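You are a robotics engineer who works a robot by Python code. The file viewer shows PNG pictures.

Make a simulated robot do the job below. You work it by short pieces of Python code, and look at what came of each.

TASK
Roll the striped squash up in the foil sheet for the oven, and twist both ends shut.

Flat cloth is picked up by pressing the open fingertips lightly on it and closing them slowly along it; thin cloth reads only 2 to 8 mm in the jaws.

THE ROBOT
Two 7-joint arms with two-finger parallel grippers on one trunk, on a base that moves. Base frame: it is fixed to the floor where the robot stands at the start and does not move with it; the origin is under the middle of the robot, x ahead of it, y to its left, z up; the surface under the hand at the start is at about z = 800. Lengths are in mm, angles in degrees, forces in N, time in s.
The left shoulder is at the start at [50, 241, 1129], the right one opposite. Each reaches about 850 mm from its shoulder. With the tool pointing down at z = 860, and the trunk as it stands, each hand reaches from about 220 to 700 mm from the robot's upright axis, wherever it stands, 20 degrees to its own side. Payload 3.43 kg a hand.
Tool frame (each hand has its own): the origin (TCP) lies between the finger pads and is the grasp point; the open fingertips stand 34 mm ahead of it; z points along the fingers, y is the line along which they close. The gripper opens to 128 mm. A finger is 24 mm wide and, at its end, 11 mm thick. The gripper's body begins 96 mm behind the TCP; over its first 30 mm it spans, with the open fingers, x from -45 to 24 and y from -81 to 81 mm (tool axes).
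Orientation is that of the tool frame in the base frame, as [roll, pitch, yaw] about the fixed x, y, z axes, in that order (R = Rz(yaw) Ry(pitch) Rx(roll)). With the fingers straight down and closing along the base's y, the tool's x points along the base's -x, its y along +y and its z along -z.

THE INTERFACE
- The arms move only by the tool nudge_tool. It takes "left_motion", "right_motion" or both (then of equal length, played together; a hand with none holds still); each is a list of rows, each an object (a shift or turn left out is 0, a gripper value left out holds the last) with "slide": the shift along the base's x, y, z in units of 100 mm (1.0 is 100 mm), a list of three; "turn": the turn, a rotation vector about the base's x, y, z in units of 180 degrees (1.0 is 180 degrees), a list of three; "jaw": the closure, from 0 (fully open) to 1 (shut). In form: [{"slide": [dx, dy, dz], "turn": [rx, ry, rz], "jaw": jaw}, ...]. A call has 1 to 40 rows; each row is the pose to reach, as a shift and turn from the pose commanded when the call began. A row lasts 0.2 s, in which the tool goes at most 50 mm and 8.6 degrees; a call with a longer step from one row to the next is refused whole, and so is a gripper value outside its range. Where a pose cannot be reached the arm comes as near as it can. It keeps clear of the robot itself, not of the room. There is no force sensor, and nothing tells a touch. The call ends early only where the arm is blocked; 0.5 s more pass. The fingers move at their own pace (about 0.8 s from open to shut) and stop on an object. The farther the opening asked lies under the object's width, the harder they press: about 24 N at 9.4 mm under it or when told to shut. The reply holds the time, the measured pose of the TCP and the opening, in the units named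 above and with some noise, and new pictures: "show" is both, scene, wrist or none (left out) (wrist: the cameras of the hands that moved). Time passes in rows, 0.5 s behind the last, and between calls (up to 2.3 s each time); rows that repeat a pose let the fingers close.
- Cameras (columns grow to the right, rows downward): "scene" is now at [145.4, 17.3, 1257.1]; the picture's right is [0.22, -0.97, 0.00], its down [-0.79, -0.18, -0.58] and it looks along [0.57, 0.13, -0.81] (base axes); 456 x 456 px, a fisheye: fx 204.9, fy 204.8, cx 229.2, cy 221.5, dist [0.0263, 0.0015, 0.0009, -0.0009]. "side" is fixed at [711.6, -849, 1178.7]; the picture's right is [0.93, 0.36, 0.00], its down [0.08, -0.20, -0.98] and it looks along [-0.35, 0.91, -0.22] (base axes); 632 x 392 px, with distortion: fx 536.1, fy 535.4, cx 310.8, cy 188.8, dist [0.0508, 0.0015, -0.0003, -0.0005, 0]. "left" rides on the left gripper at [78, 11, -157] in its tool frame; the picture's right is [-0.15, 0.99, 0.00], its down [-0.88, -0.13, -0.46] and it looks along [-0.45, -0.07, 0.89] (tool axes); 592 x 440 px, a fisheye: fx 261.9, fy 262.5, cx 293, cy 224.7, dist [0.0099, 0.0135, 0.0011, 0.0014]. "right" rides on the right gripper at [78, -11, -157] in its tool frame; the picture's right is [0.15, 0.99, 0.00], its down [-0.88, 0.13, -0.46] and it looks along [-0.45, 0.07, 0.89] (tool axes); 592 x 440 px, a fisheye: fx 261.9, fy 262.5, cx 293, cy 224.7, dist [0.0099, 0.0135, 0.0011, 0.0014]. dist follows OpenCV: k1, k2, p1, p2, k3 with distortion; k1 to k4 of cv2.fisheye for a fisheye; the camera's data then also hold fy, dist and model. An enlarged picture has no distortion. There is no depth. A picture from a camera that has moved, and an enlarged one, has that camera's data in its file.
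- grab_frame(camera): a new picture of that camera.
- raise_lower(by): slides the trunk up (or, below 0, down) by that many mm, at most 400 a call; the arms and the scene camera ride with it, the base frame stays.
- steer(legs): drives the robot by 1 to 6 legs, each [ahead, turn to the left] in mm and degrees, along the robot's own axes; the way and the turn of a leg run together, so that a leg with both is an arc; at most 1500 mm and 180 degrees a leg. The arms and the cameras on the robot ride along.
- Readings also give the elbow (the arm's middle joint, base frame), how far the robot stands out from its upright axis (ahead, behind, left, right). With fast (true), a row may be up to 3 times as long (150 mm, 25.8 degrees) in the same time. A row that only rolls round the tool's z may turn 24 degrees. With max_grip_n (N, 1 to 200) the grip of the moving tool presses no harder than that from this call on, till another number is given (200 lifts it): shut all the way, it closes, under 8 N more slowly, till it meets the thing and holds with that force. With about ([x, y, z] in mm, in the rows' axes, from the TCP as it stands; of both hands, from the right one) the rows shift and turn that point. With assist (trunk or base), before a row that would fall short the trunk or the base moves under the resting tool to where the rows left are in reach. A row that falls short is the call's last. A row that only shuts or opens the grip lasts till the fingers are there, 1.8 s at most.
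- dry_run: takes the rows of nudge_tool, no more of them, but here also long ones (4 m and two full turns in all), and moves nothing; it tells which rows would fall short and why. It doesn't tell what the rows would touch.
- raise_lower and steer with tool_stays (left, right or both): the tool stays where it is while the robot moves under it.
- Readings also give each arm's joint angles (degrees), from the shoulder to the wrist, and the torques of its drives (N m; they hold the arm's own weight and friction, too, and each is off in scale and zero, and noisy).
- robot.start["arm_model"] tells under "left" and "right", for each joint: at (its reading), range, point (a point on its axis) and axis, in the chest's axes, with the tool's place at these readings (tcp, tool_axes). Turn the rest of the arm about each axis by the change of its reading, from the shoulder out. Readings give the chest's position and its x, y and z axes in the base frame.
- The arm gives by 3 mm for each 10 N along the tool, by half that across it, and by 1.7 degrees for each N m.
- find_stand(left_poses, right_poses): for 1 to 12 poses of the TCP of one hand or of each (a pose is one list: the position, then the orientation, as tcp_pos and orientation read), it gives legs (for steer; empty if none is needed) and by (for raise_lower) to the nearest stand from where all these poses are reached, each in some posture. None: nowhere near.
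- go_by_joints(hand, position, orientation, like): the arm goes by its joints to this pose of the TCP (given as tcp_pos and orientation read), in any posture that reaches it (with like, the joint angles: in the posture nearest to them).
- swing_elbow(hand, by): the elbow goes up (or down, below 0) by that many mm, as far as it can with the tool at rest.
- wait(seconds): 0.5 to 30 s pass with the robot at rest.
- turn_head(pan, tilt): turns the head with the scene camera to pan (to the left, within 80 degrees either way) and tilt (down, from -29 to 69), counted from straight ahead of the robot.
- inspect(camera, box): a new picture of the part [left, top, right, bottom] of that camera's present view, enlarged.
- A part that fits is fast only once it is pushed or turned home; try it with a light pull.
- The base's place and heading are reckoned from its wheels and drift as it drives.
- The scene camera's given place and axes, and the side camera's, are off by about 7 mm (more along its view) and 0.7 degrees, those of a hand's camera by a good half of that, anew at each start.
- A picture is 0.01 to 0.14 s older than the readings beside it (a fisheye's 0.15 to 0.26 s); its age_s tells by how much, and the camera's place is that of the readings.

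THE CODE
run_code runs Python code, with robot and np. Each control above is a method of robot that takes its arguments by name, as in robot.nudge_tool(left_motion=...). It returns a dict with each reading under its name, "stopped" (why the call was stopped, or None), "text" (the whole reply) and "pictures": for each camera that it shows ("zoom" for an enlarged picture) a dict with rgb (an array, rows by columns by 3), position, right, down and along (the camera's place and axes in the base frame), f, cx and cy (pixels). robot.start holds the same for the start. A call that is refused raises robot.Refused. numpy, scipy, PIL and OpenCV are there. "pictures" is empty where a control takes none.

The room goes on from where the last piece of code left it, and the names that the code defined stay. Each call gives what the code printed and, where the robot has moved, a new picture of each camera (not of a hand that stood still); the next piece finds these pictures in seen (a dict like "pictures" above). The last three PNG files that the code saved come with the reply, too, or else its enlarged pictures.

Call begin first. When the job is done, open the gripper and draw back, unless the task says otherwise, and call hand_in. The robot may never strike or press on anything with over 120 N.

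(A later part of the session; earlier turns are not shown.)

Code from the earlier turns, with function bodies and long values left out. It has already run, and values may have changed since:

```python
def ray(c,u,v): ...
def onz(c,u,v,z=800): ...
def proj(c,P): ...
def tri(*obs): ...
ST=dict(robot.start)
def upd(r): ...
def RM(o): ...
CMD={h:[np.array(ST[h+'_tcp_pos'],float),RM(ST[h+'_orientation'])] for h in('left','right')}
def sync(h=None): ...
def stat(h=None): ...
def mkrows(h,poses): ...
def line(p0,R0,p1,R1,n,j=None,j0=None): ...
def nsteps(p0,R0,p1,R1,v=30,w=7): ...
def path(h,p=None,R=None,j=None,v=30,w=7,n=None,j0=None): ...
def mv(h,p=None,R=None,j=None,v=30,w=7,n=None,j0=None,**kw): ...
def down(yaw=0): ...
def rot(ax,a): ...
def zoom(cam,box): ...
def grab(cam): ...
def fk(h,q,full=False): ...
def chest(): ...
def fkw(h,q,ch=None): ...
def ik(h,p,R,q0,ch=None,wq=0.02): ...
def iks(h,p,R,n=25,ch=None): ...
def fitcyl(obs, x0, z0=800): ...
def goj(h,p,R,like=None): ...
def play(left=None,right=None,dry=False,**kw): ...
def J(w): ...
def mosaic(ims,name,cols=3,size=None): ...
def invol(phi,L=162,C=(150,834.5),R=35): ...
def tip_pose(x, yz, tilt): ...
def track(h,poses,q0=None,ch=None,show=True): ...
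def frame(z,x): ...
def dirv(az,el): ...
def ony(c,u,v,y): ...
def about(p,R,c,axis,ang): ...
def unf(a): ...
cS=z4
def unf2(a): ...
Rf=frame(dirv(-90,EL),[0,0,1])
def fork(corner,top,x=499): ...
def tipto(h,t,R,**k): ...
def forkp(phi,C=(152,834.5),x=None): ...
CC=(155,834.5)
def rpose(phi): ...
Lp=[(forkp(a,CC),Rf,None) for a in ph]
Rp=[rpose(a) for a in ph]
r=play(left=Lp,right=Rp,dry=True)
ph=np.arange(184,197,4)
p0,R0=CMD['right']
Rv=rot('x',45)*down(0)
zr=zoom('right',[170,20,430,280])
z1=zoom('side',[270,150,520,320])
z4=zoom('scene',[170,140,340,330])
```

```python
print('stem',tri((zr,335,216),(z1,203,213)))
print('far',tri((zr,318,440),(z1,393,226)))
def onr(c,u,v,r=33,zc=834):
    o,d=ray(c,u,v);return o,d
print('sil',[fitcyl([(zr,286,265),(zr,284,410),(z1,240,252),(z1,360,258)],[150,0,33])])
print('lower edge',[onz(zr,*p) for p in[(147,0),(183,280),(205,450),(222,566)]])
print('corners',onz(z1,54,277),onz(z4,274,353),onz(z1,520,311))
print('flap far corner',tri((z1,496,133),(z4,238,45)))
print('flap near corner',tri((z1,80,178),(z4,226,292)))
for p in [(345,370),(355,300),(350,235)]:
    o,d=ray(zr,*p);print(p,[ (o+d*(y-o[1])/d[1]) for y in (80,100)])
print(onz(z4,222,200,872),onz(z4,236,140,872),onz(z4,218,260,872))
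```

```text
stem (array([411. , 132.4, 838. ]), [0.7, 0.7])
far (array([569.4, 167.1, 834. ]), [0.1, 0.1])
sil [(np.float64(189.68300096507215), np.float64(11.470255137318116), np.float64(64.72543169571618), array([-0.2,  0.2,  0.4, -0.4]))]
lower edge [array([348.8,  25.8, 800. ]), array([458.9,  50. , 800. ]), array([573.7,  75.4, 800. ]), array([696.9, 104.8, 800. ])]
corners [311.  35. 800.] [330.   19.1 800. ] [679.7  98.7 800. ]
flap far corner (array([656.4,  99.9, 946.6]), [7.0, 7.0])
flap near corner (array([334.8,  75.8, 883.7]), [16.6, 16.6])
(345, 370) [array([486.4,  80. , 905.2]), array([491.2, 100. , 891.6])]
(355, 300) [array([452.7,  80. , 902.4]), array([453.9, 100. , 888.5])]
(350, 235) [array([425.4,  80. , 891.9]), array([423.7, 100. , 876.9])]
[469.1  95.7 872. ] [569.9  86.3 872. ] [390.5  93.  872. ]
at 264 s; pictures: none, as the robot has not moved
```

```python
YAW=12
def RT(t,yaw=None,pitch=0): return rot('z',YAW if yaw is None else yaw)*rot('x',t)*rot('y',pitch)*down(0)
def tp(t,R): return np.array(t,float)-34*R.apply([0,0,1])
seq=[(tp([515,60,905],RT(68)),RT(68)),(tp([502,115,882],RT(68)),RT(68)),(tp([510,70,860],RT(68)),RT(68)),(tp([497,150,900],RT(5)),RT(5)),(tp([497,150,826],RT(0)),RT(0)),(tp([497,130,835],RT(55)),RT(55))]
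_=track('right',seq);print()
_=track('right',seq,[82,50,-84,96,120,-60,37])
```

```text
[521.6  29.2 917.7] [  58   40  -59   77  -49   74 -170] err 0.0 elb [ 300.  -322.9  999.6] wr [ 567.1 -184.9 1006.2]
[508.6  84.2 894.7] [  56   35  -62   80  -53   67 -168] err 0.0 elb [ 307.2 -301.5  983.7] wr [ 554.1 -129.9  983.1]
[516.6  39.2 872.7] [  47   33  -46   75  -62   78 -170] err 0.0 elb [ 286.7 -295.   948.8] wr [ 562.1 -174.9  961.2]
[497.6 147.1 933.9] [  84    4  -72   77  -98  101 -120] err 0.0 elb [ 389.8 -141.6 1093.2] wr [ 501.9  126.9 1169. ]
[497. 150. 860.] [  79    2  -79   75 -104   97 -120] err 0.0 elb [ 385.5 -127.4 1064.3] wr [ 497.  150. 1096.]
[502.8 102.8 854.5] [  49   26  -49   83  -81   75 -154] err 0.0 elb [ 303.6 -262.2  943.5] wr [543.  -86.3 989.9]

[521.6  29.2 917.7] [ 65  42 -72  77 140 -70   6] err 0.0 elb [ 305.6 -331.9 1026.5] wr [ 567.1 -184.9 1006.1]
[508.6  84.2 894.7] [ 63  37 -74  80 137 -62   7] err 0.0 elb [ 315.6 -310.7 1011.7] wr [ 554.2 -129.9  983.1]
[516.6  39.2 872.7] [ 61  40 -73  75 139 -67   1] err 0.0 elb [ 304.1 -322.5 1006.7] wr [ 562.1 -174.9  961.1]
[497.6 147.1 933.9] [101   6 -96  77 104 -83  59] err 0.0 elb [ 386.1 -150.4 1176.8] wr [ 502.  127. 1169.]
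[497. 150. 860.] [  95    2 -102   75   98  -80   61] err 0.0 elb [ 389.9 -126.5 1145.9] wr [ 497.1  150.  1096. ]
[502.8 102.8 854.5] [ 65  34 -76  83 120 -60  20] err 0.0 elb [ 327.2 -294.4 1013. ] wr [543.1 -86.3 989.9]
at 264 s; pictures: none, as the robot has not moved
```

```python
mv('right',[500,-130,1040],RT(40),v=20,j=J(40))
q,e=ik('right',[500,-130,1040],RT(40),[82,60,-84,96,120,-60,30]);print(q,e)
goj('right',[500,-132,1042],RT(40),like=q);print(ST['right_elbow'])
mv('right',tp([517,50,910],RT(66)),RT(66),v=15,w=4)
zr=zoom('right',[190,70,400,280])
z1=zoom('side',[270,150,520,320])
```

```text
right [ 496.9 -131.5 1040.8] [ 139.9   -0.2 -168.2] w 48.0 q [  92   58  -76   84  -52   93 -158] tq [13.13, -1.25, 5.99, 0.0, 0.65, -0.12, -0.01]
[ 94.3  57.9 -79.2  83.5 129.2 -92.2  20.3] 0.007626625131805545
right [ 500.5 -132.5 1042.4] [ 140.2    0.2 -167.9] w 40.2 q [ 91  57 -74  83 127 -94  21] tq [12.43, -0.08, 6.22, 0.23, 0.52, 0.31, -0.12]
[264.4, -387.2, 1138.3]
right [524.2  18.8 925.5] [ 113.9    0.1 -168. ] w 40.2 q [ 67  43 -72  77 139 -71   6] tq [13.99, 1.4, 6.53, 2.51, 0.95, 0.17, -0.07]
at 275 s; pictures: scene, right, side, 278_zoom.png, 279_zoom.png
```

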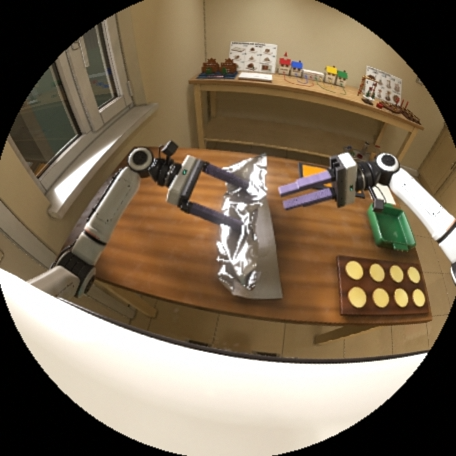

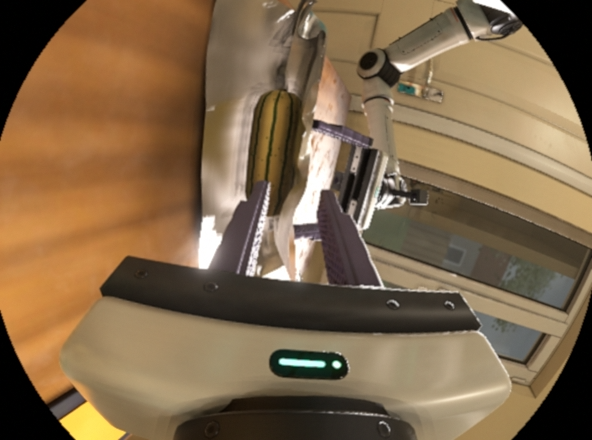

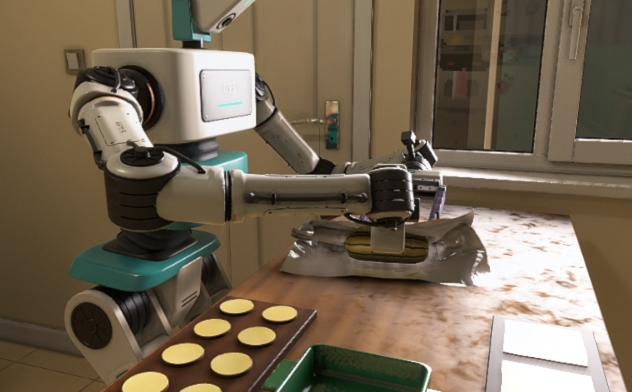

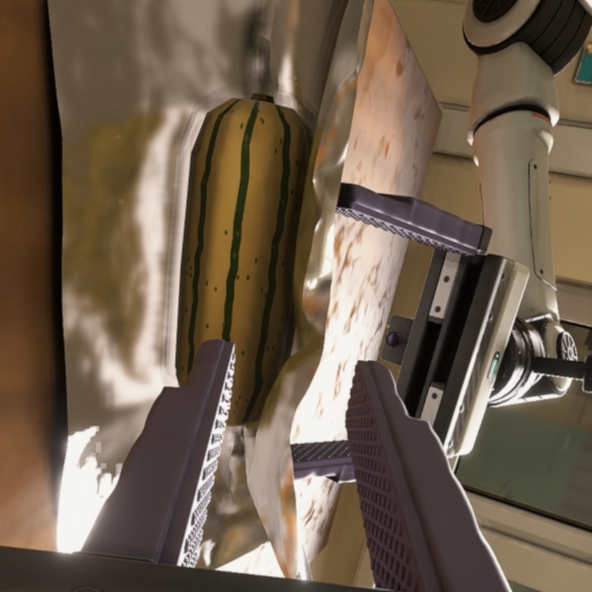

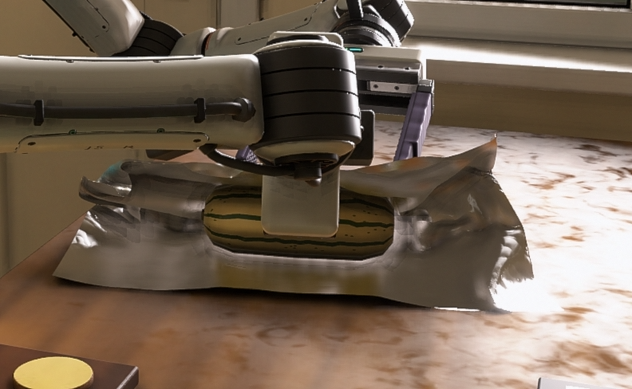

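```python
for p in [(310,290),(318,340),(290,375),(260,430)]:
    o,d=ray(zr,*p);print(p,[ (o+d*(y-o[1])/d[1]) for y in (85,95,105)])
Rr=RT(68);zz=Rr.apply([0,0,1])
tg=np.array([503,117,880.])
tipto('right',tg-45*zz,Rr,v=10,j=J(30))
a=zoom('right',[220,120,370,270])['rgb']
tipto('right',tg,Rr,v=6)
b=zoom('right',[220,120,370,270])['rgb']
c=zoom('left',[200,100,400,260])['rgb']
mosaic([a,b,c],'a.png',2)
```

```text
(310, 290) [array([485. ,  85. , 896.8]), array([485.3,  95. , 893.3]), array([485.5, 105. , 889.7])]
(318, 340) [array([502.4,  85. , 904.7]), array([503.4,  95. , 901.5]), array([504.4, 105. , 898.2])]
(290, 375) [array([518.5,  85. , 896.8]), array([520.2,  95. , 893.3]), array([521.9, 105. , 889.7])]
(260, 430) [array([543.8,  85. , 889.6]), array([546.7,  95. , 885.7]), array([549.5, 105. , 881.9])]
right [519.1  46.1 910.4] [ 112.     0.  -167.8] w 32.1 q [ 65  40 -73  77 140 -67   5] tq [14.05, 1.5, 6.59, 1.72, 0.89, 0.02, -0.12]
right [509.6  86.6 893.4] [ 112.1    0.1 -167.8] w 30.0 q [ 63  36 -74  79 137 -62   6] tq [14.02, 0.64, 6.28, 2.38, 0.84, 0.22, -0.06]
at 278 s; pictures: scene, right, side, a.png
```

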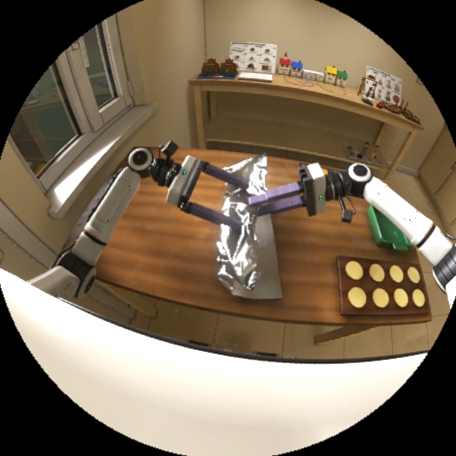

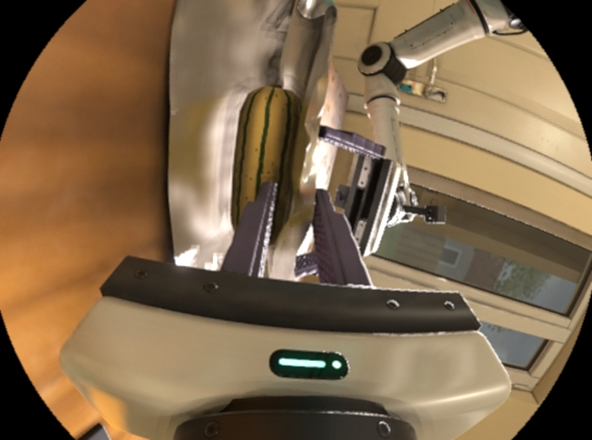

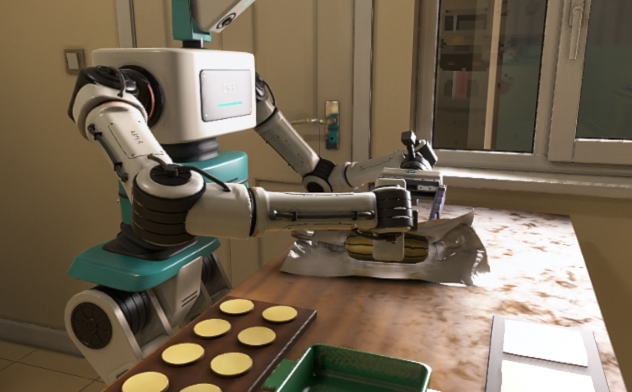

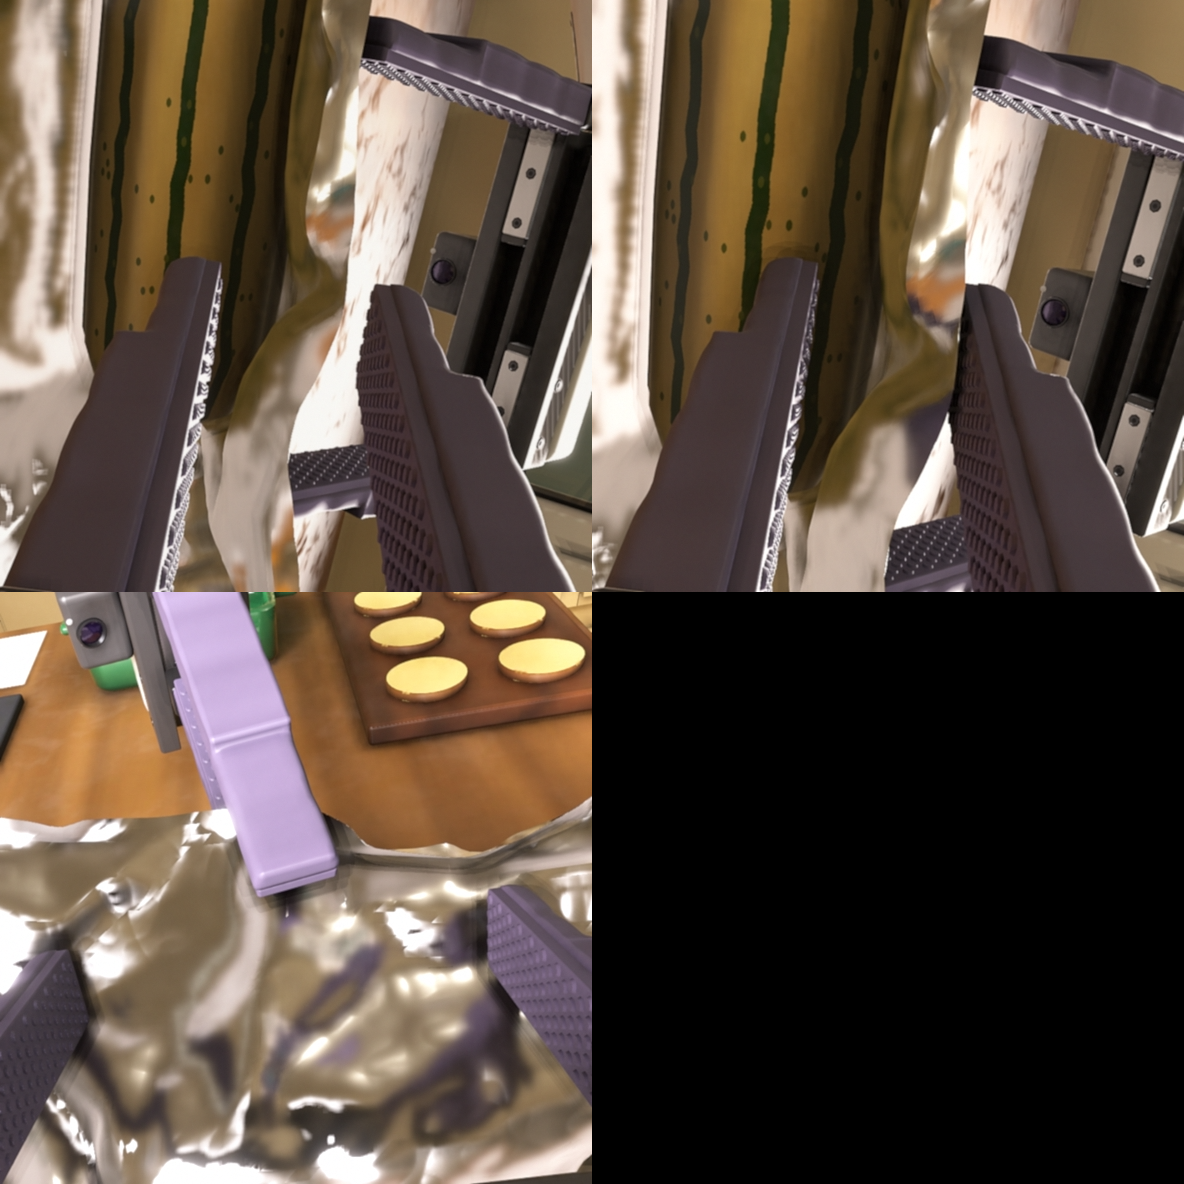

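```python
mv('right',j=1,j0=J(30),n=6);mv('right',j=1,n=2)
pL,_R=CMD['left']
mv('left',pL+[0,12,22],v=6)
u_=rot('z',YAW).apply([0,-1,0])
a=zoom('right',[190,70,400,280])
tipto('right',tg+u_*18+[0,0,-3],Rr,v=3)
b=zoom('right',[190,70,400,280])
c=zoom('scene',[170,140,340,330])
d=zoom('side',[270,150,520,320])
mosaic([a['rgb'],b['rgb'],c['rgb'],d['rgb']],'a.png',2)
```

```text
right [509.6  86.5 893.3] [ 112.1    0.1 -167.8] w 1.5 q [ 63  36 -74  79 137 -62   6] tq [14.91, 0.9, 6.07, 2.5, 0.86, 0.12, -0.1]
right [509.6  86.5 893.3] [ 112.1    0.1 -167.8] w 1.5 q [ 63  36 -74  79 137 -62   6] tq [14.72, 0.35, 6.01, 2.57, 0.85, 0.15, -0.06]
left [508.6 177.  914.3] [179.9 -68.  -89.8] w 119.8 q [ 32  27 -20  92  98 -82 119] tq [12.58, 3.08, 3.04, 5.48, 0.85, 0.29, 0.06]
right [514.1  67.6 890. ] [ 112.1    0.  -167.8] w 1.5 q [ 64  38 -75  77 139 -64   4] tq [14.71, 0.8, 6.1, 2.14, 0.81, 0.06, -0.06]
at 284 s; pictures: scene, right, left, side, a.png
```

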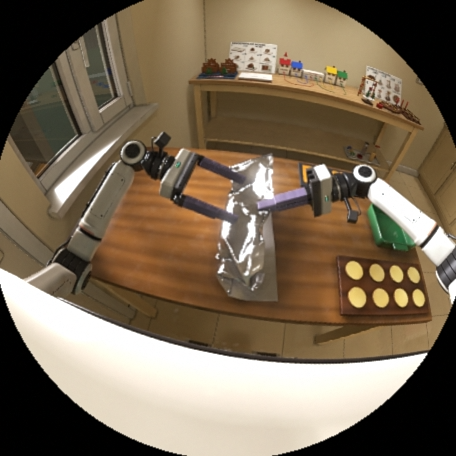

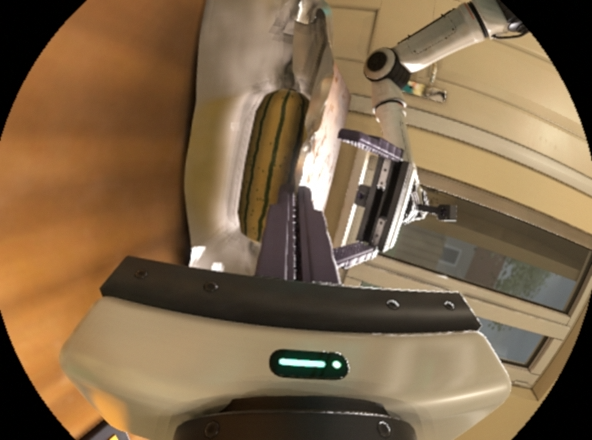

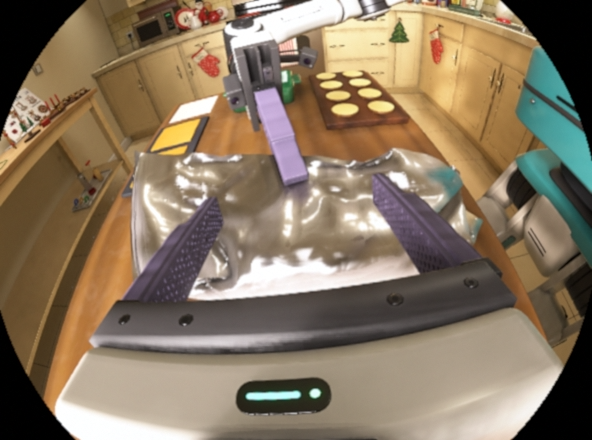

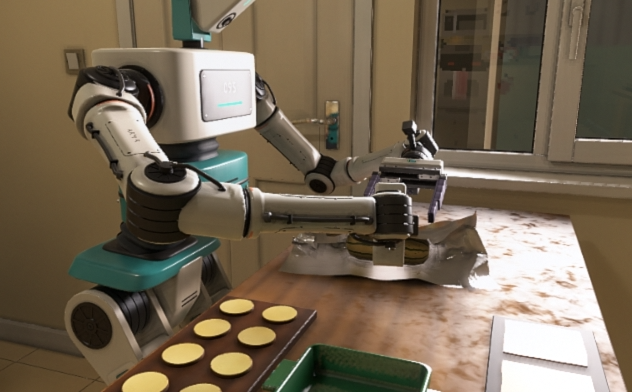

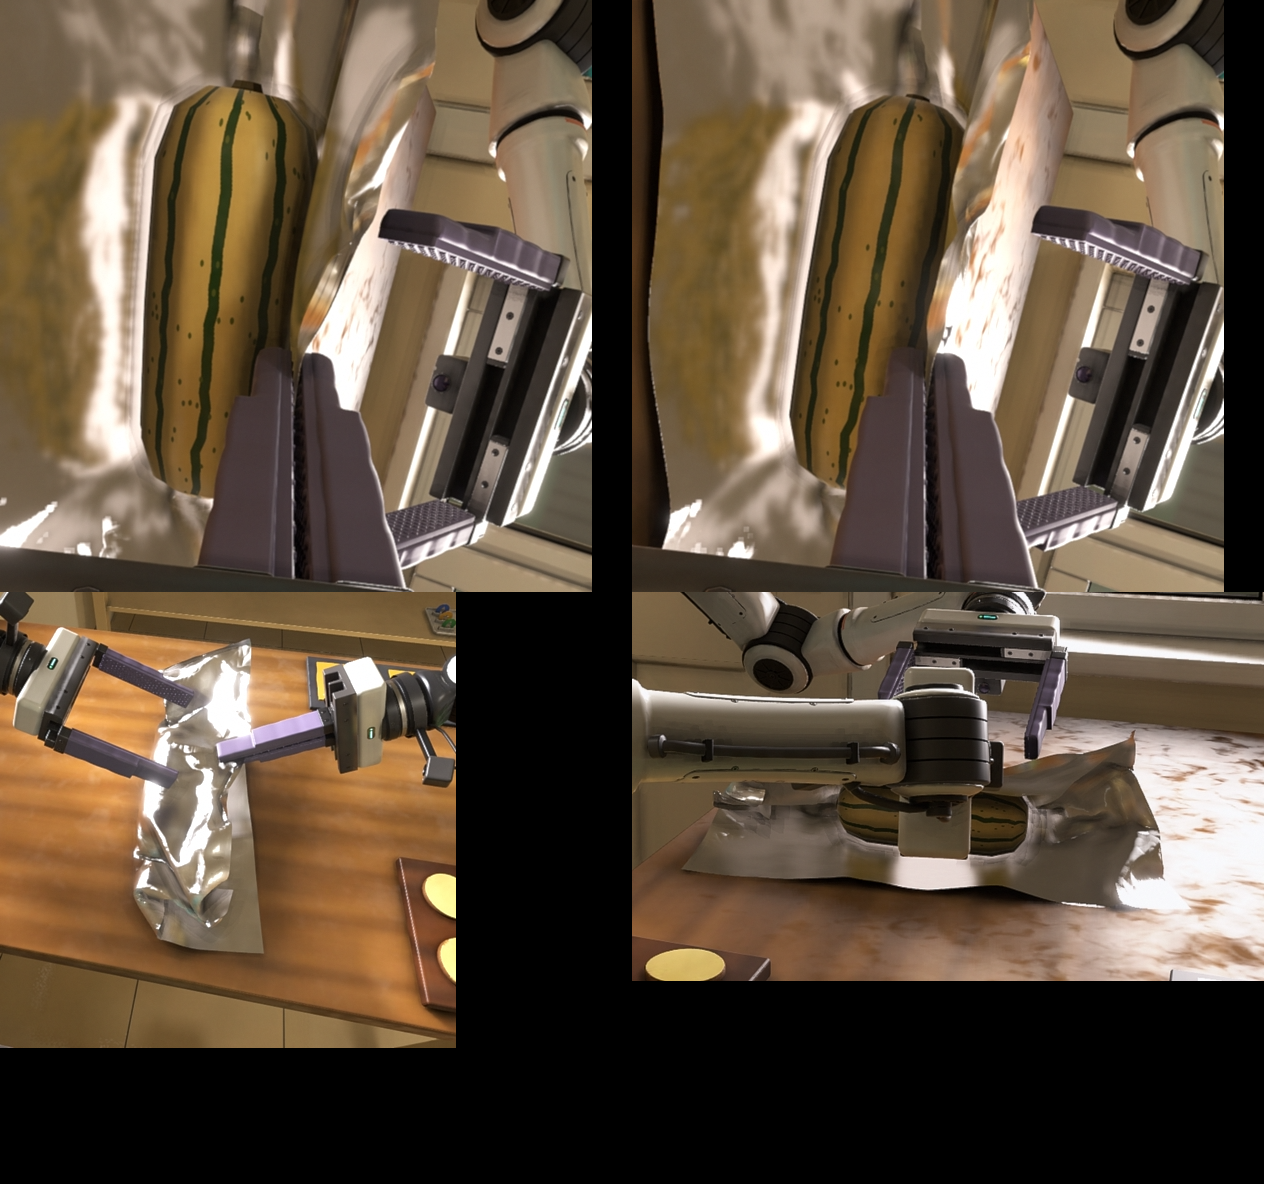

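```python
cb,cc,cd=b,c,d
st=tri((cb,283,99),(cd,205,217));print('stem',st)
print('far?',onz(cd,397,230,834))
# lower silhouette of the squash in the right camera
for p in [(183,175),(160,410)]:
    o,dd=ray(cb,*p);print('sil',[o+dd*(z-o[2])/dd[2] for z in (812,)])
print('lower edge',[onz(cb,*p) for p in[(23,0),(29,150),(17,300),(38,500)]])
print('scene lower edge',onz(cc,263,361),onz(cc,248,200))
print('scene back',[onz(cc,*p,835) for p in[(135,280),(145,200),(153,140),(165,80)]])
print('flap edge',[onz(cc,*p,880) for p in[(229,270),(237,200),(250,110)]])
cl=seen['left']
print('flap edge L',[onz(cl,*p,882) for p in[(200,152),(262,153),(330,160),(400,150)]])
print('back L',[onz(cl,*p,845) for p in[(200,298),(300,293),(400,280)]])
```

```text
stem (array([395.1, 192.1, 814. ]), [1.2, 1.2])
far? [574.2 158.1 834. ]
sil [array([444.3, 121.9, 812. ])]
sil [array([537.1, 134.9, 812. ])]
lower edge [array([418.9,  50.5, 800. ]), array([453.2,  57.9, 800. ]), array([495.5,  59.3, 800. ]), array([567.4,  79.7, 800. ])]
scene lower edge [320.6  29.8 800. ] [533.3  56.2 800. ]
scene back [array([371.4, 179.2, 835. ]), array([482.2, 190.6, 835. ]), array([589.9, 200.9, 835. ]), array([729.9, 207.8, 835. ])]
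flap edge [array([378.6,  81.2, 880. ]), array([468.7,  79. , 880. ]), array([626.9,  71.6, 880. ])]
flap edge L [array([625.9,   3.9, 882. ]), array([541. ,  34.7, 882. ]), array([467.4,  67.2, 882. ]), array([386.8,  61.8, 882. ])]
back L [array([604.5, 190.7, 845. ]), array([512.9, 193.9, 845. ]), array([426.4, 195.5, 845. ])]
at 284 s; pictures: none, as the robot has not moved
```

```python
YAW=8
u_=rot('z',YAW).apply([0,-1,0]);a_=rot('z',YAW).apply([1,0,0])
t0=CMD['right'][0]+34*Rr.apply([0,0,1])
tipto('right',t0+u_*10+[0,0,-4],Rr,v=3)
SQ=np.array([492,148,834.5])
Rf2=frame(dirv(-90+YAW,-15),[0,0,1]);zf2=Rf2.apply([0,0,1]);xf2=Rf2.apply([1,0,0])
def topfork(gap,ext=8): return SQ+xf2*(33.5+12+gap)+zf2*(ext-34)
print(topfork(0))
mv('left',topfork(22),Rf2,v=6,w=2,j=J(80))
mv('left',topfork(8),Rf2,v=4)
for g in (5,3.5,2,0.5,-1):
    mv('left',topfork(g),Rf2,n=2)
    if ST['left_joint torques'][0]<10.6: break
b=zoom('right',[190,70,400,280])
```

```text
right [515.7  59.3 886.9] [ 112.     0.1 -167.8] w 1.5 q [ 63  39 -74  76 139 -65   3] tq [13.97, 1.78, 6.18, 1.66, 0.88, 0.05, -0.05]
[490.1 161.2 885.2]
left [491.4 155.1 907.5] [179.4 -75.1 -81.2] w 79.8 q [ 20  26 -16 102  96 -70 121] tq [10.81, 2.49, 2.71, 5.69, 0.92, 0.38, 0.0]
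left [489.8 158.4 892.8] [179.4 -75.2 -81.3] w 79.8 q [ 19  26 -16 100  96 -70 118] tq [9.99, 2.77, 2.8, 6.07, 0.88, 0.4, 0.05]
left [488.6 159.7 889.5] [179.1 -75.3 -81. ] w 79.8 q [ 19  26 -16 100  96 -70 118] tq [9.76, 3.38, 2.78, 6.06, 0.93, 0.33, 0.03]
at 289 s; pictures: scene, right, left, side, 300_zoom.png
```

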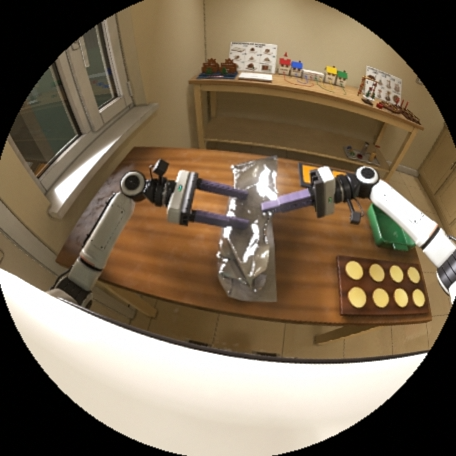

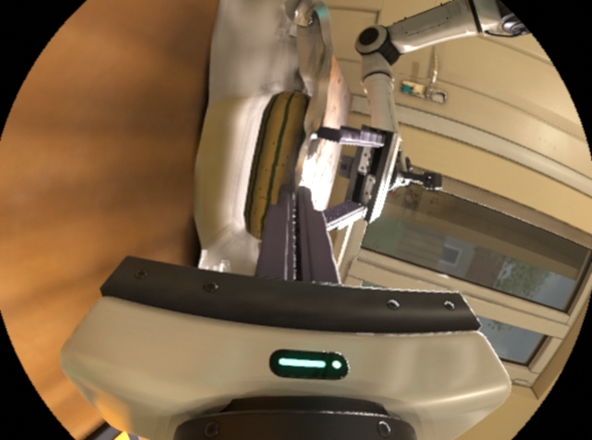

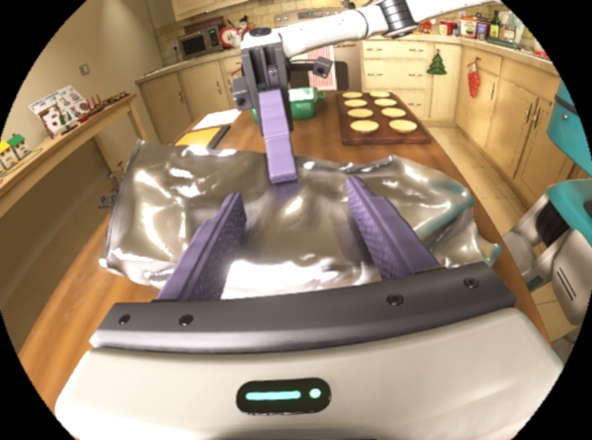

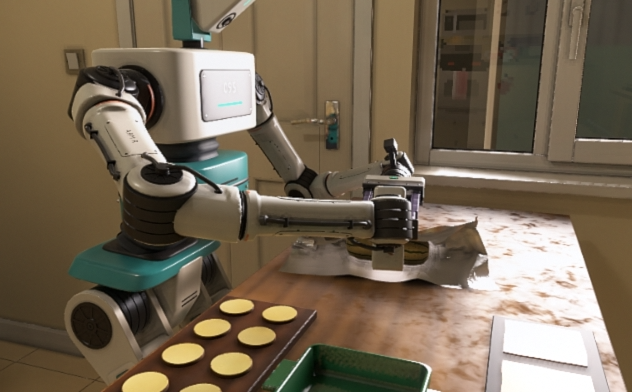

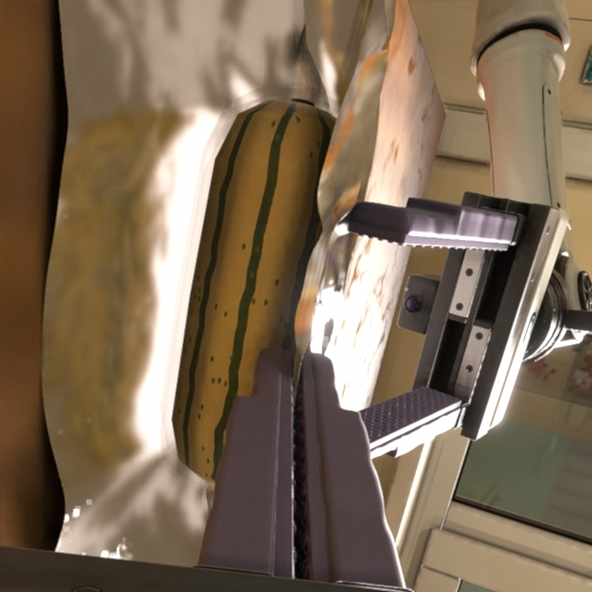

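```python
def sil(c,p1,p2,r=33.0,zc=834):
    o,d1=ray(c,*p1);_,d2=ray(c,*p2);n=np.cross(d1,d2);n/=np.linalg.norm(n)
    out=[]
    for sgn in (1,-1):
        # axis: (P-o).n = sgn*r , z=zc
        ys=[o[1]+(sgn*r-(x-o[0])*n[0]-(zc-o[2])*n[2])/n[1] for x in (442,492,542)]
        out.append((round(ys[1],1),round(np.degrees(np.arctan2(ys[2]-ys[0],100)),1)))
    return out
print(sil(b,(216,160),(173,415)),sil(cb,(187,160),(158,415)))
print('lower edge',[onz(b,*p) for p in[(62,0),(66,140),(43,350),(62,500)]])
for g in (3.5,2,0.5,-1):
    mv('left',topfork(g),Rf2,n=2)
    if ST['left_joint torques'][0]<8.8: break
```

```text
[(np.float64(14.8), np.float64(1.4)), (np.float64(155.7), np.float64(1.4))] [(np.float64(24.4), np.float64(6.2)), (np.float64(156.8), np.float64(6.2))]
lower edge [array([417.2,  48. , 800. ]), array([450. ,  55.8, 800. ]), array([512.6,  56.7, 800. ]), array([570.7,  76.6, 800. ])]
left [489.9 159.9 888.4] [179.2 -75.1 -81.3] w 79.8 q [ 19  26 -16 100  96 -70 118] tq [9.75, 2.53, 2.7, 6.0, 0.91, 0.36, 0.02]
left [490.5 160.8 886.8] [179.3 -75.1 -81.3] w 79.8 q [ 18  26 -16 100  96 -70 117] tq [9.6, 2.6, 2.66, 5.83, 0.88, 0.4, 0.02]
left [489.8 161.3 886.7] [179.4 -75.1 -81.4] w 79.8 q [ 18  26 -16 100  96 -70 117] tq [9.68, 3.37, 2.96, 5.98, 0.94, 0.27, 0.01]
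left [489.  161.5 885.7] [179.5 -75.1 -81.5] w 79.8 q [ 18  26 -16  99  96 -70 117] tq [9.34, 2.72, 2.7, 5.68, 0.83, 0.27, 0.03]
at 292 s; pictures: scene, left, side
```

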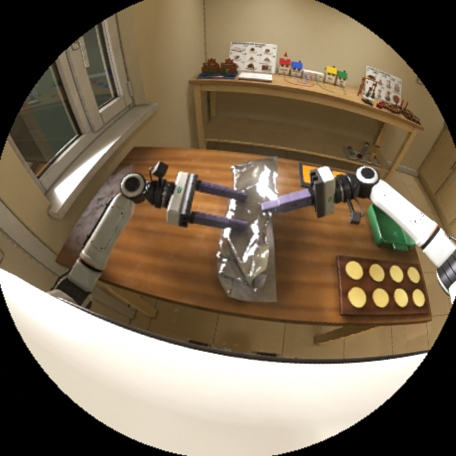

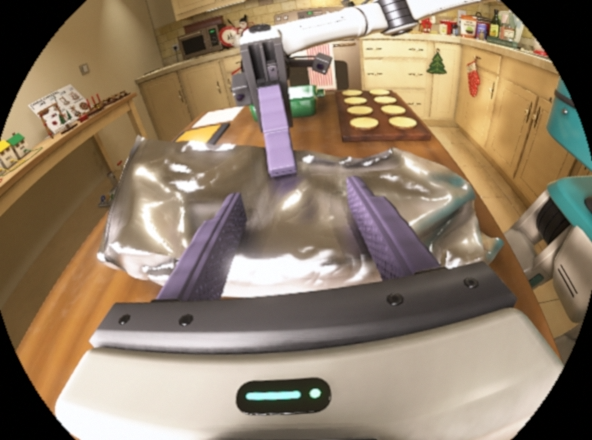

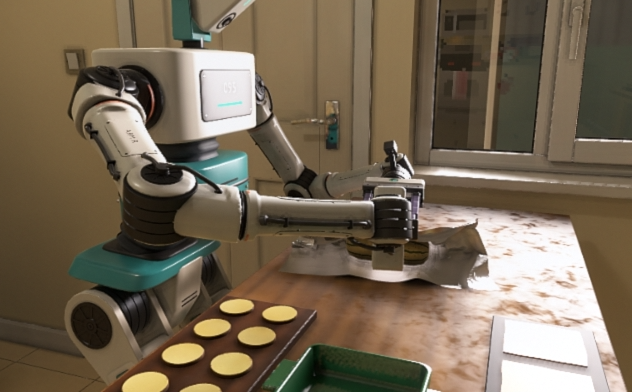

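```python
mv('left',topfork(-3),Rf2,n=2)
mv('right',j=J(24),j0=1,n=5)
p0,R0=CMD['right']
mv('right',p0-45*R0.apply([0,0,1]),v=8)
YAW=3
Rk=frame(dirv(90+YAW,-35),[0,0,1])
_=track('right',path('right',[500,20,930],Rk,n=4))
```

```text
left [489.8 161.9 884.9] [-179.5  -75.4  -82.4] w 79.9 q [ 18  26 -16  99  97 -70 116] tq [7.8, 3.77, 2.23, 4.53, 0.2, -0.18, 0.17]
right [514.9  58.2 887.1] [ 112.     0.1 -167.8] w 24.2 q [ 63  39 -74  76 139 -65   3] tq [14.17, 1.45, 6.22, 2.45, 0.82, 0.1, -0.11]
right [523.1  17.6 903.2] [ 112.     0.1 -167.9] w 24.2 q [ 64  42 -72  74 140 -71   2] tq [14.68, 1.13, 6.17, 2.27, 0.92, 0.04, -0.07]
[517.5  18.4 909.4] [ 67  47 -77  82 141 -63  27] err 0.0 elb [ 292.3 -351.1 1041.6] wr [ 547.  -195.6 1004.5]
[511.7  18.9 916.3] [ 72  50 -83  89 141 -56  54] err 0.0 elb [ 286.2 -364.3 1063.2] wr [ 528.6 -191.  1022.8]
[505.8  19.5 923.1] [ 79  52 -90  94 140 -52  82] err 0.0 elb [ 285.1 -370.7 1087.8] wr [ 516.  -183.1 1043.8]
[500.  20. 930.] [ 87  52 -97  97 139 -50 109] err 0.0 elb [ 288.6 -370.6 1113.4] wr [ 510.2 -173.1 1065.3]
at 295 s; pictures: scene, right, side
```

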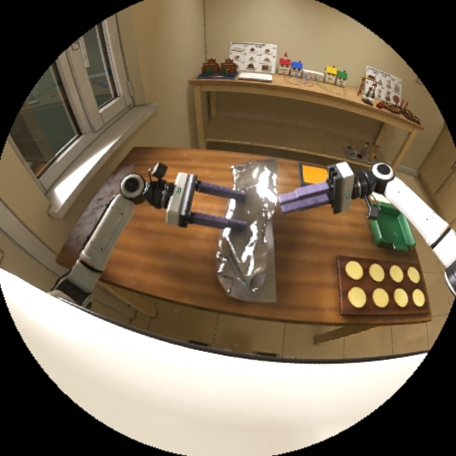

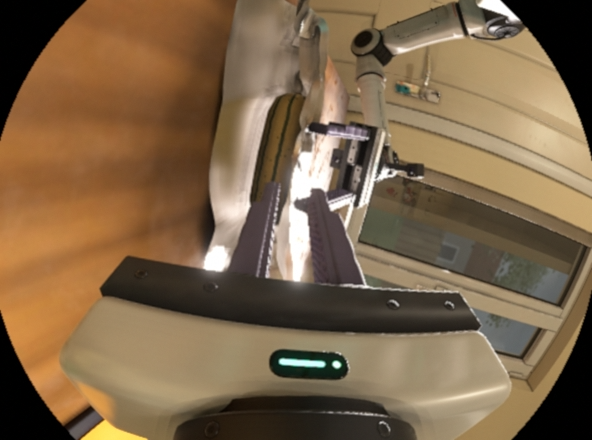

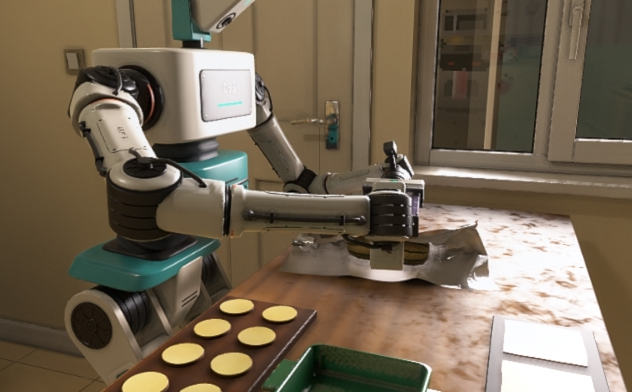

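```python
tipto('right',[495,45,915],Rk,v=10,w=6,j=0)
zr=zoom('right',[130,70,460,330])
z4=zoom('scene',[170,140,340,330])
cr=seen['right']
```

```text
right [497.1  16.8 934.1] [179.9 -54.8  92.9] w 127.9 q [ 89  53 -99  98 139 -50 109] tq [12.37, -1.09, 7.15, -0.1, 0.59, 0.25, -0.09]
at 299 s; pictures: scene, right, side, 312_zoom.png, 313_zoom.png
```

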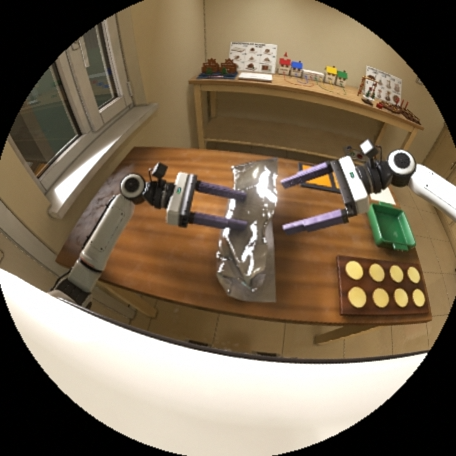

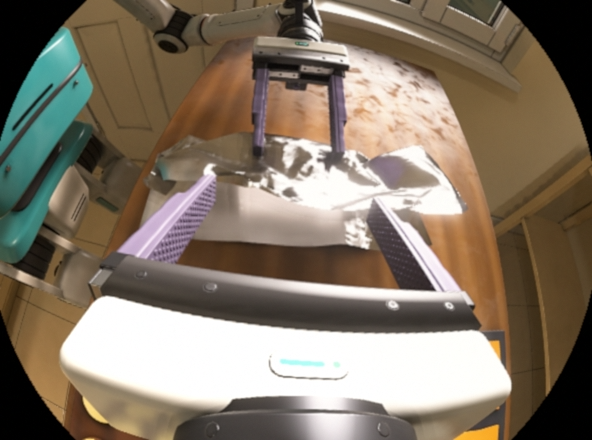

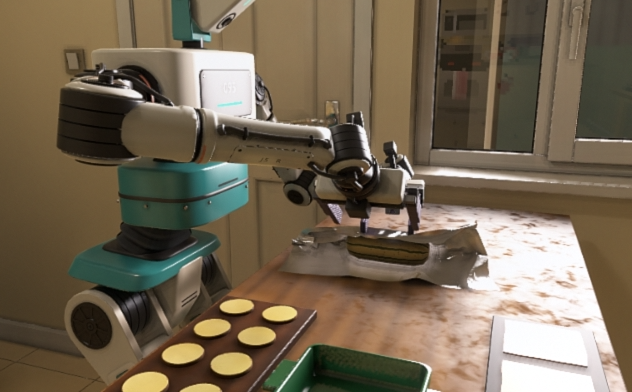

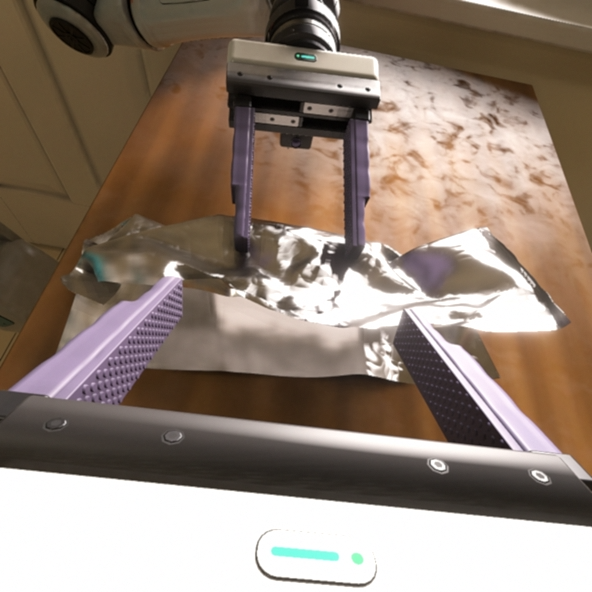

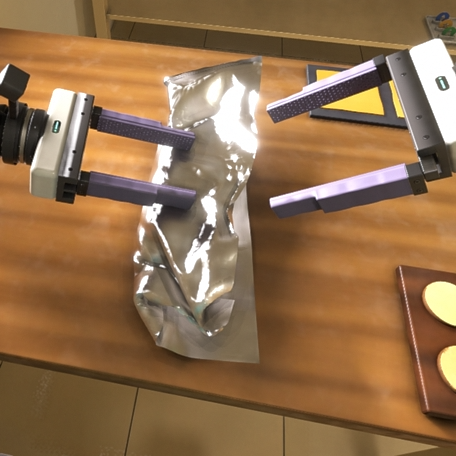

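```python
def poly(pts,n=25):
    pts=np.array(pts,float);return np.concatenate([np.linspace(pts[i],pts[i+1],n) for i in range(len(pts)-1)])
def match(c1,p,c2,pl):
    return min((tri((c1,*p),(c2,*q)) for q in poly(pl)),key=lambda a:a[1][0])
edgeR=[(100,300),(120,283),(183,280),(215,279),(290,315),(340,328),(400,325),(470,331),(556,331),(570,322)]
for p in [(234,300),(238,240),(228,215),(245,185),(256,140),(258,100),(261,57)]:
    print(p,onz(z4,*p,870),match(z4,p,zr,edgeR))
print([onz(zr,*p) for p in[(145,368),(290,376),(410,383),(497,372)]])
print('fork tips in scene',onz(z4,196,198,872),onz(z4,195,140,872),CMD['left'][0]+34*zf2)
```

```text
(234, 300) [351.7  72.8 870. ] (array([358.6,  71.1, 854.7]), [0.1, 0.1])
(238, 240) [421.6  73.4 870. ] (array([411.9,  74.8, 884.9]), [0.3, 0.3])
(228, 215) [452.9  86.7 870. ] (array([450.4,  87. , 873.4]), [0.0, 0.0])
(245, 185) [500.6  70.  870. ] (array([496.5,  70.7, 875.1]), [0.1, 0.1])
(256, 140) [580.1  59.8 870. ] (array([556.1,  63.1, 893. ]), [0.0, 0.0])
(258, 100) [662.4  60.  870. ] (array([618.6,  65.1, 905. ]), [0.0, 0.0])
(261, 57) [769.9  59.  870. ] (array([662.5,  67.5, 933.3]), [5.9, 5.9])
[array([385.2,  41.5, 800. ]), array([507.4,  56.9, 800. ]), array([616.8,  70.2, 800. ]), array([703.5,  97.5, 800. ])]
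fork tips in scene [468.9 125.7 872. ] [563.5 139.1 872. ] [494.6 129.5 873.5]
at 299 s; pictures: none, as the robot has not moved
```

```python
SQ=np.array([493,153,834.5])
u_=rot('z',YAW).apply([0,-1,0]);a_=rot('z',YAW).apply([1,0,0])
zk=Rk.apply([0,0,1]);xk=Rk.apply([1,0,0])
def W(yz,along=0): # (y,z) relative to the squash axis -> base
    return SQ+a_*along-u_*yz[0]+np.array([0,0,yz[1]])
def rfork(phi,along=0):
    if phi<=235: return W(invol(phi,178,(0,0),35.5),along)+12*xk-34*zk
    a=np.radians(248+(phi-235)*40/53);r=37
    return W((r*np.sin(a),-r*np.cos(a)),along)-12*xk-34*zk
print(rfork(150),rfork(235),rfork(236),rfork(288))
mv('right',rfork(150)+[0,-30,10],Rk,v=10,j=J(118))
mv('right',rfork(150),Rk,v=10)
play(right=[(rfork(a),Rk,None) for a in np.arange(153,236,3)]);stat('right')
zr=zoom('right',[130,70,460,330])
z1=zoom('side',[270,150,520,320])
```

```text
[497.   76.2 937.1] [496.6  84.5 857.7] [496.6  83.9 857.6] [496.7  83.2 832.7]
right [497.2  46.1 946.9] [179.7 -55.3  93.1] w 117.9 q [ 90  49 -98  98 138 -48 114] tq [12.96, 0.05, 6.76, 0.82, 0.47, 0.5, -0.13]
right [496.8  76.7 937.7] [179.8 -55.3  93. ] w 117.9 q [ 89  45 -99  98 136 -44 116] tq [13.77, 0.2, 6.8, 0.66, 0.52, 0.39, -0.1]
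right [497.   83.1 858.5] [179.7 -55.3  93.1] w 117.9 q [  80   42 -100   93  136  -39  108] tq [13.77, -0.21, 6.68, 1.09, 0.44, 0.23, -0.1]
at 308 s; pictures: scene, right, side, 318_zoom.png, 319_zoom.png
```

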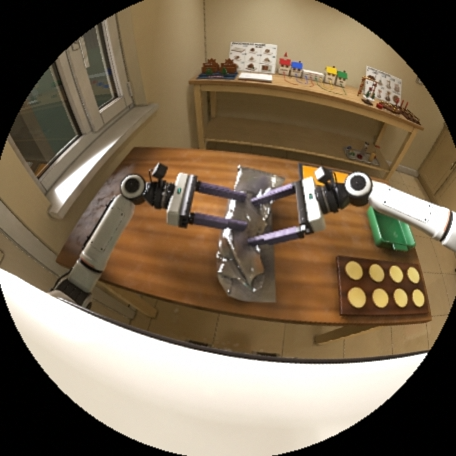

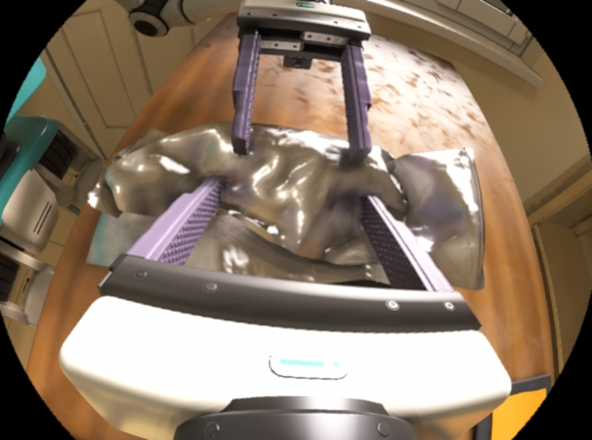

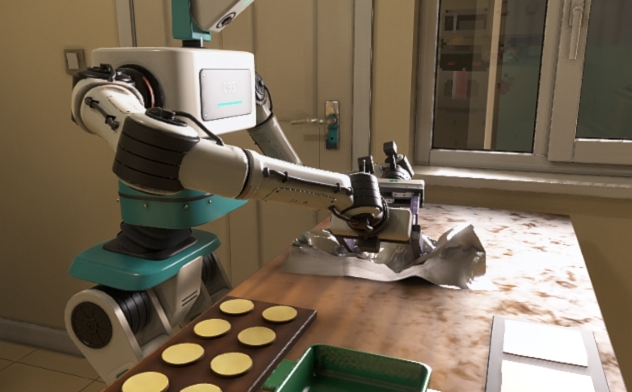

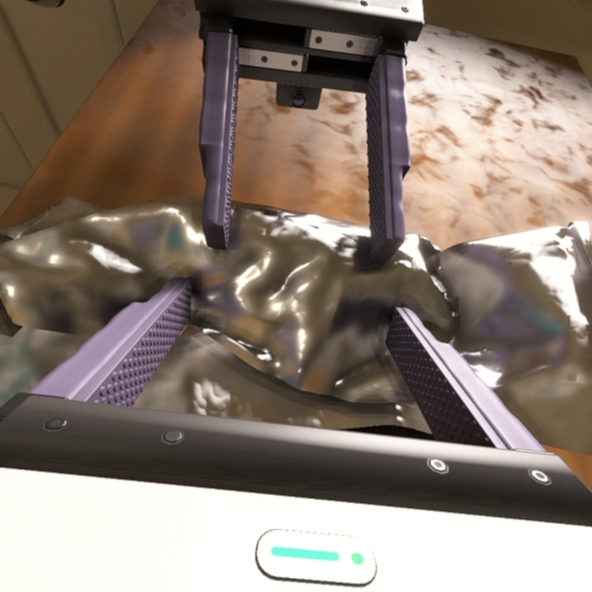

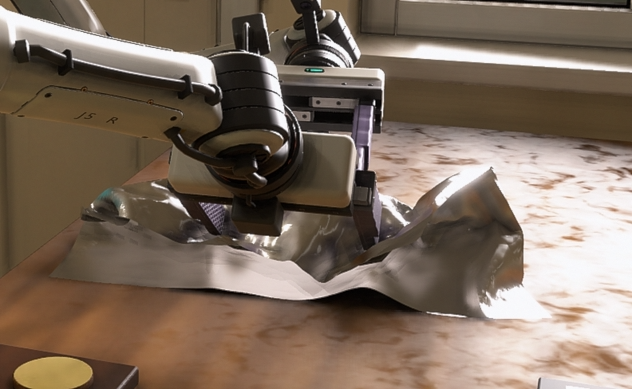

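```python
z4=zoom('scene',[205,155,305,275])
z1=zoom('side',[330,215,450,300])
zl=zoom('left',[130,80,460,330])
```

```text
at 308 s; pictures: 321_zoom.png, 322_zoom.png, 323_zoom.png
```

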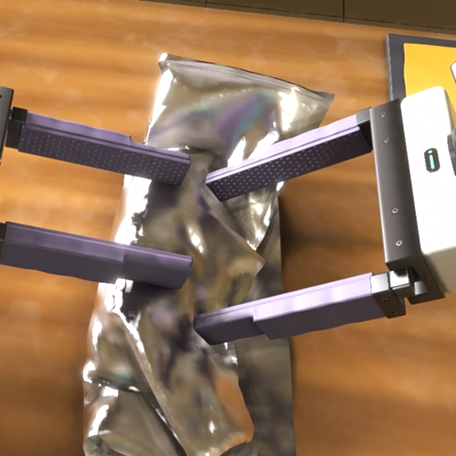

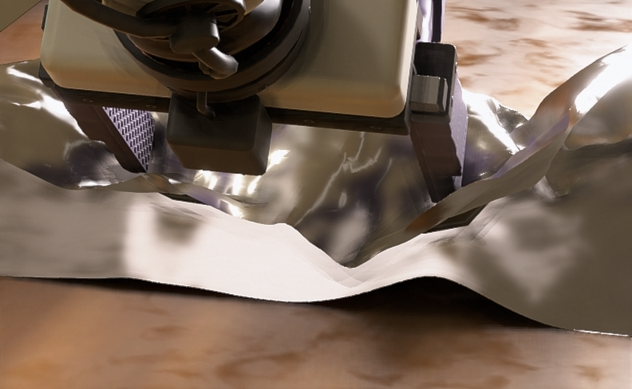

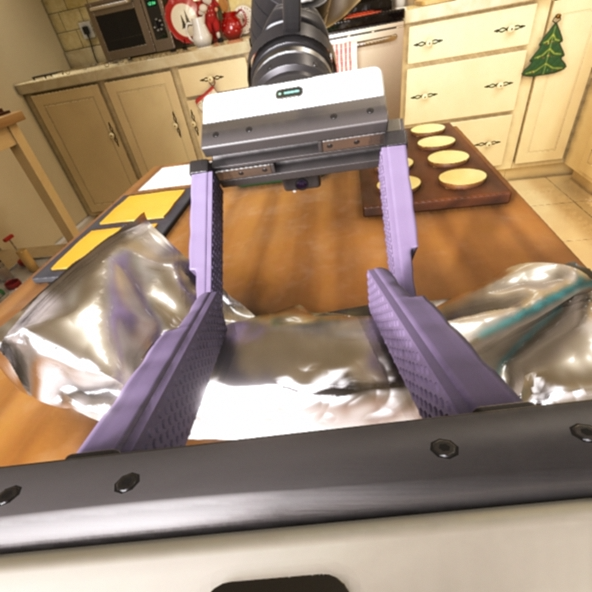

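```python
p0,R0=CMD['right']
mv('right',p0+[0,-45,25],v=6)
mv('right',[560,0,945],Rk,v=12)
zr=zoom('right',[130,70,460,330])
z4=zoom('scene',[170,140,340,330])
z1=zoom('side',[270,170,520,320])
```

```text
right [495.6  39.1 884.2] [179.7 -55.3  93.1] w 117.9 q [ 81  49 -98  96 137 -45 106] tq [13.92, 0.13, 6.82, 1.0, 0.49, 0.3, -0.03]
right [561.1  -0.5 945.8] [179.7 -55.3  93. ] w 117.9 q [ 86  46 -92  80 141 -61 104] tq [14.37, 0.54, 6.66, 1.09, 0.68, 0.34, -0.14]
at 313 s; pictures: scene, right, side, 326_zoom.png, 327_zoom.png, 328_zoom.png
```

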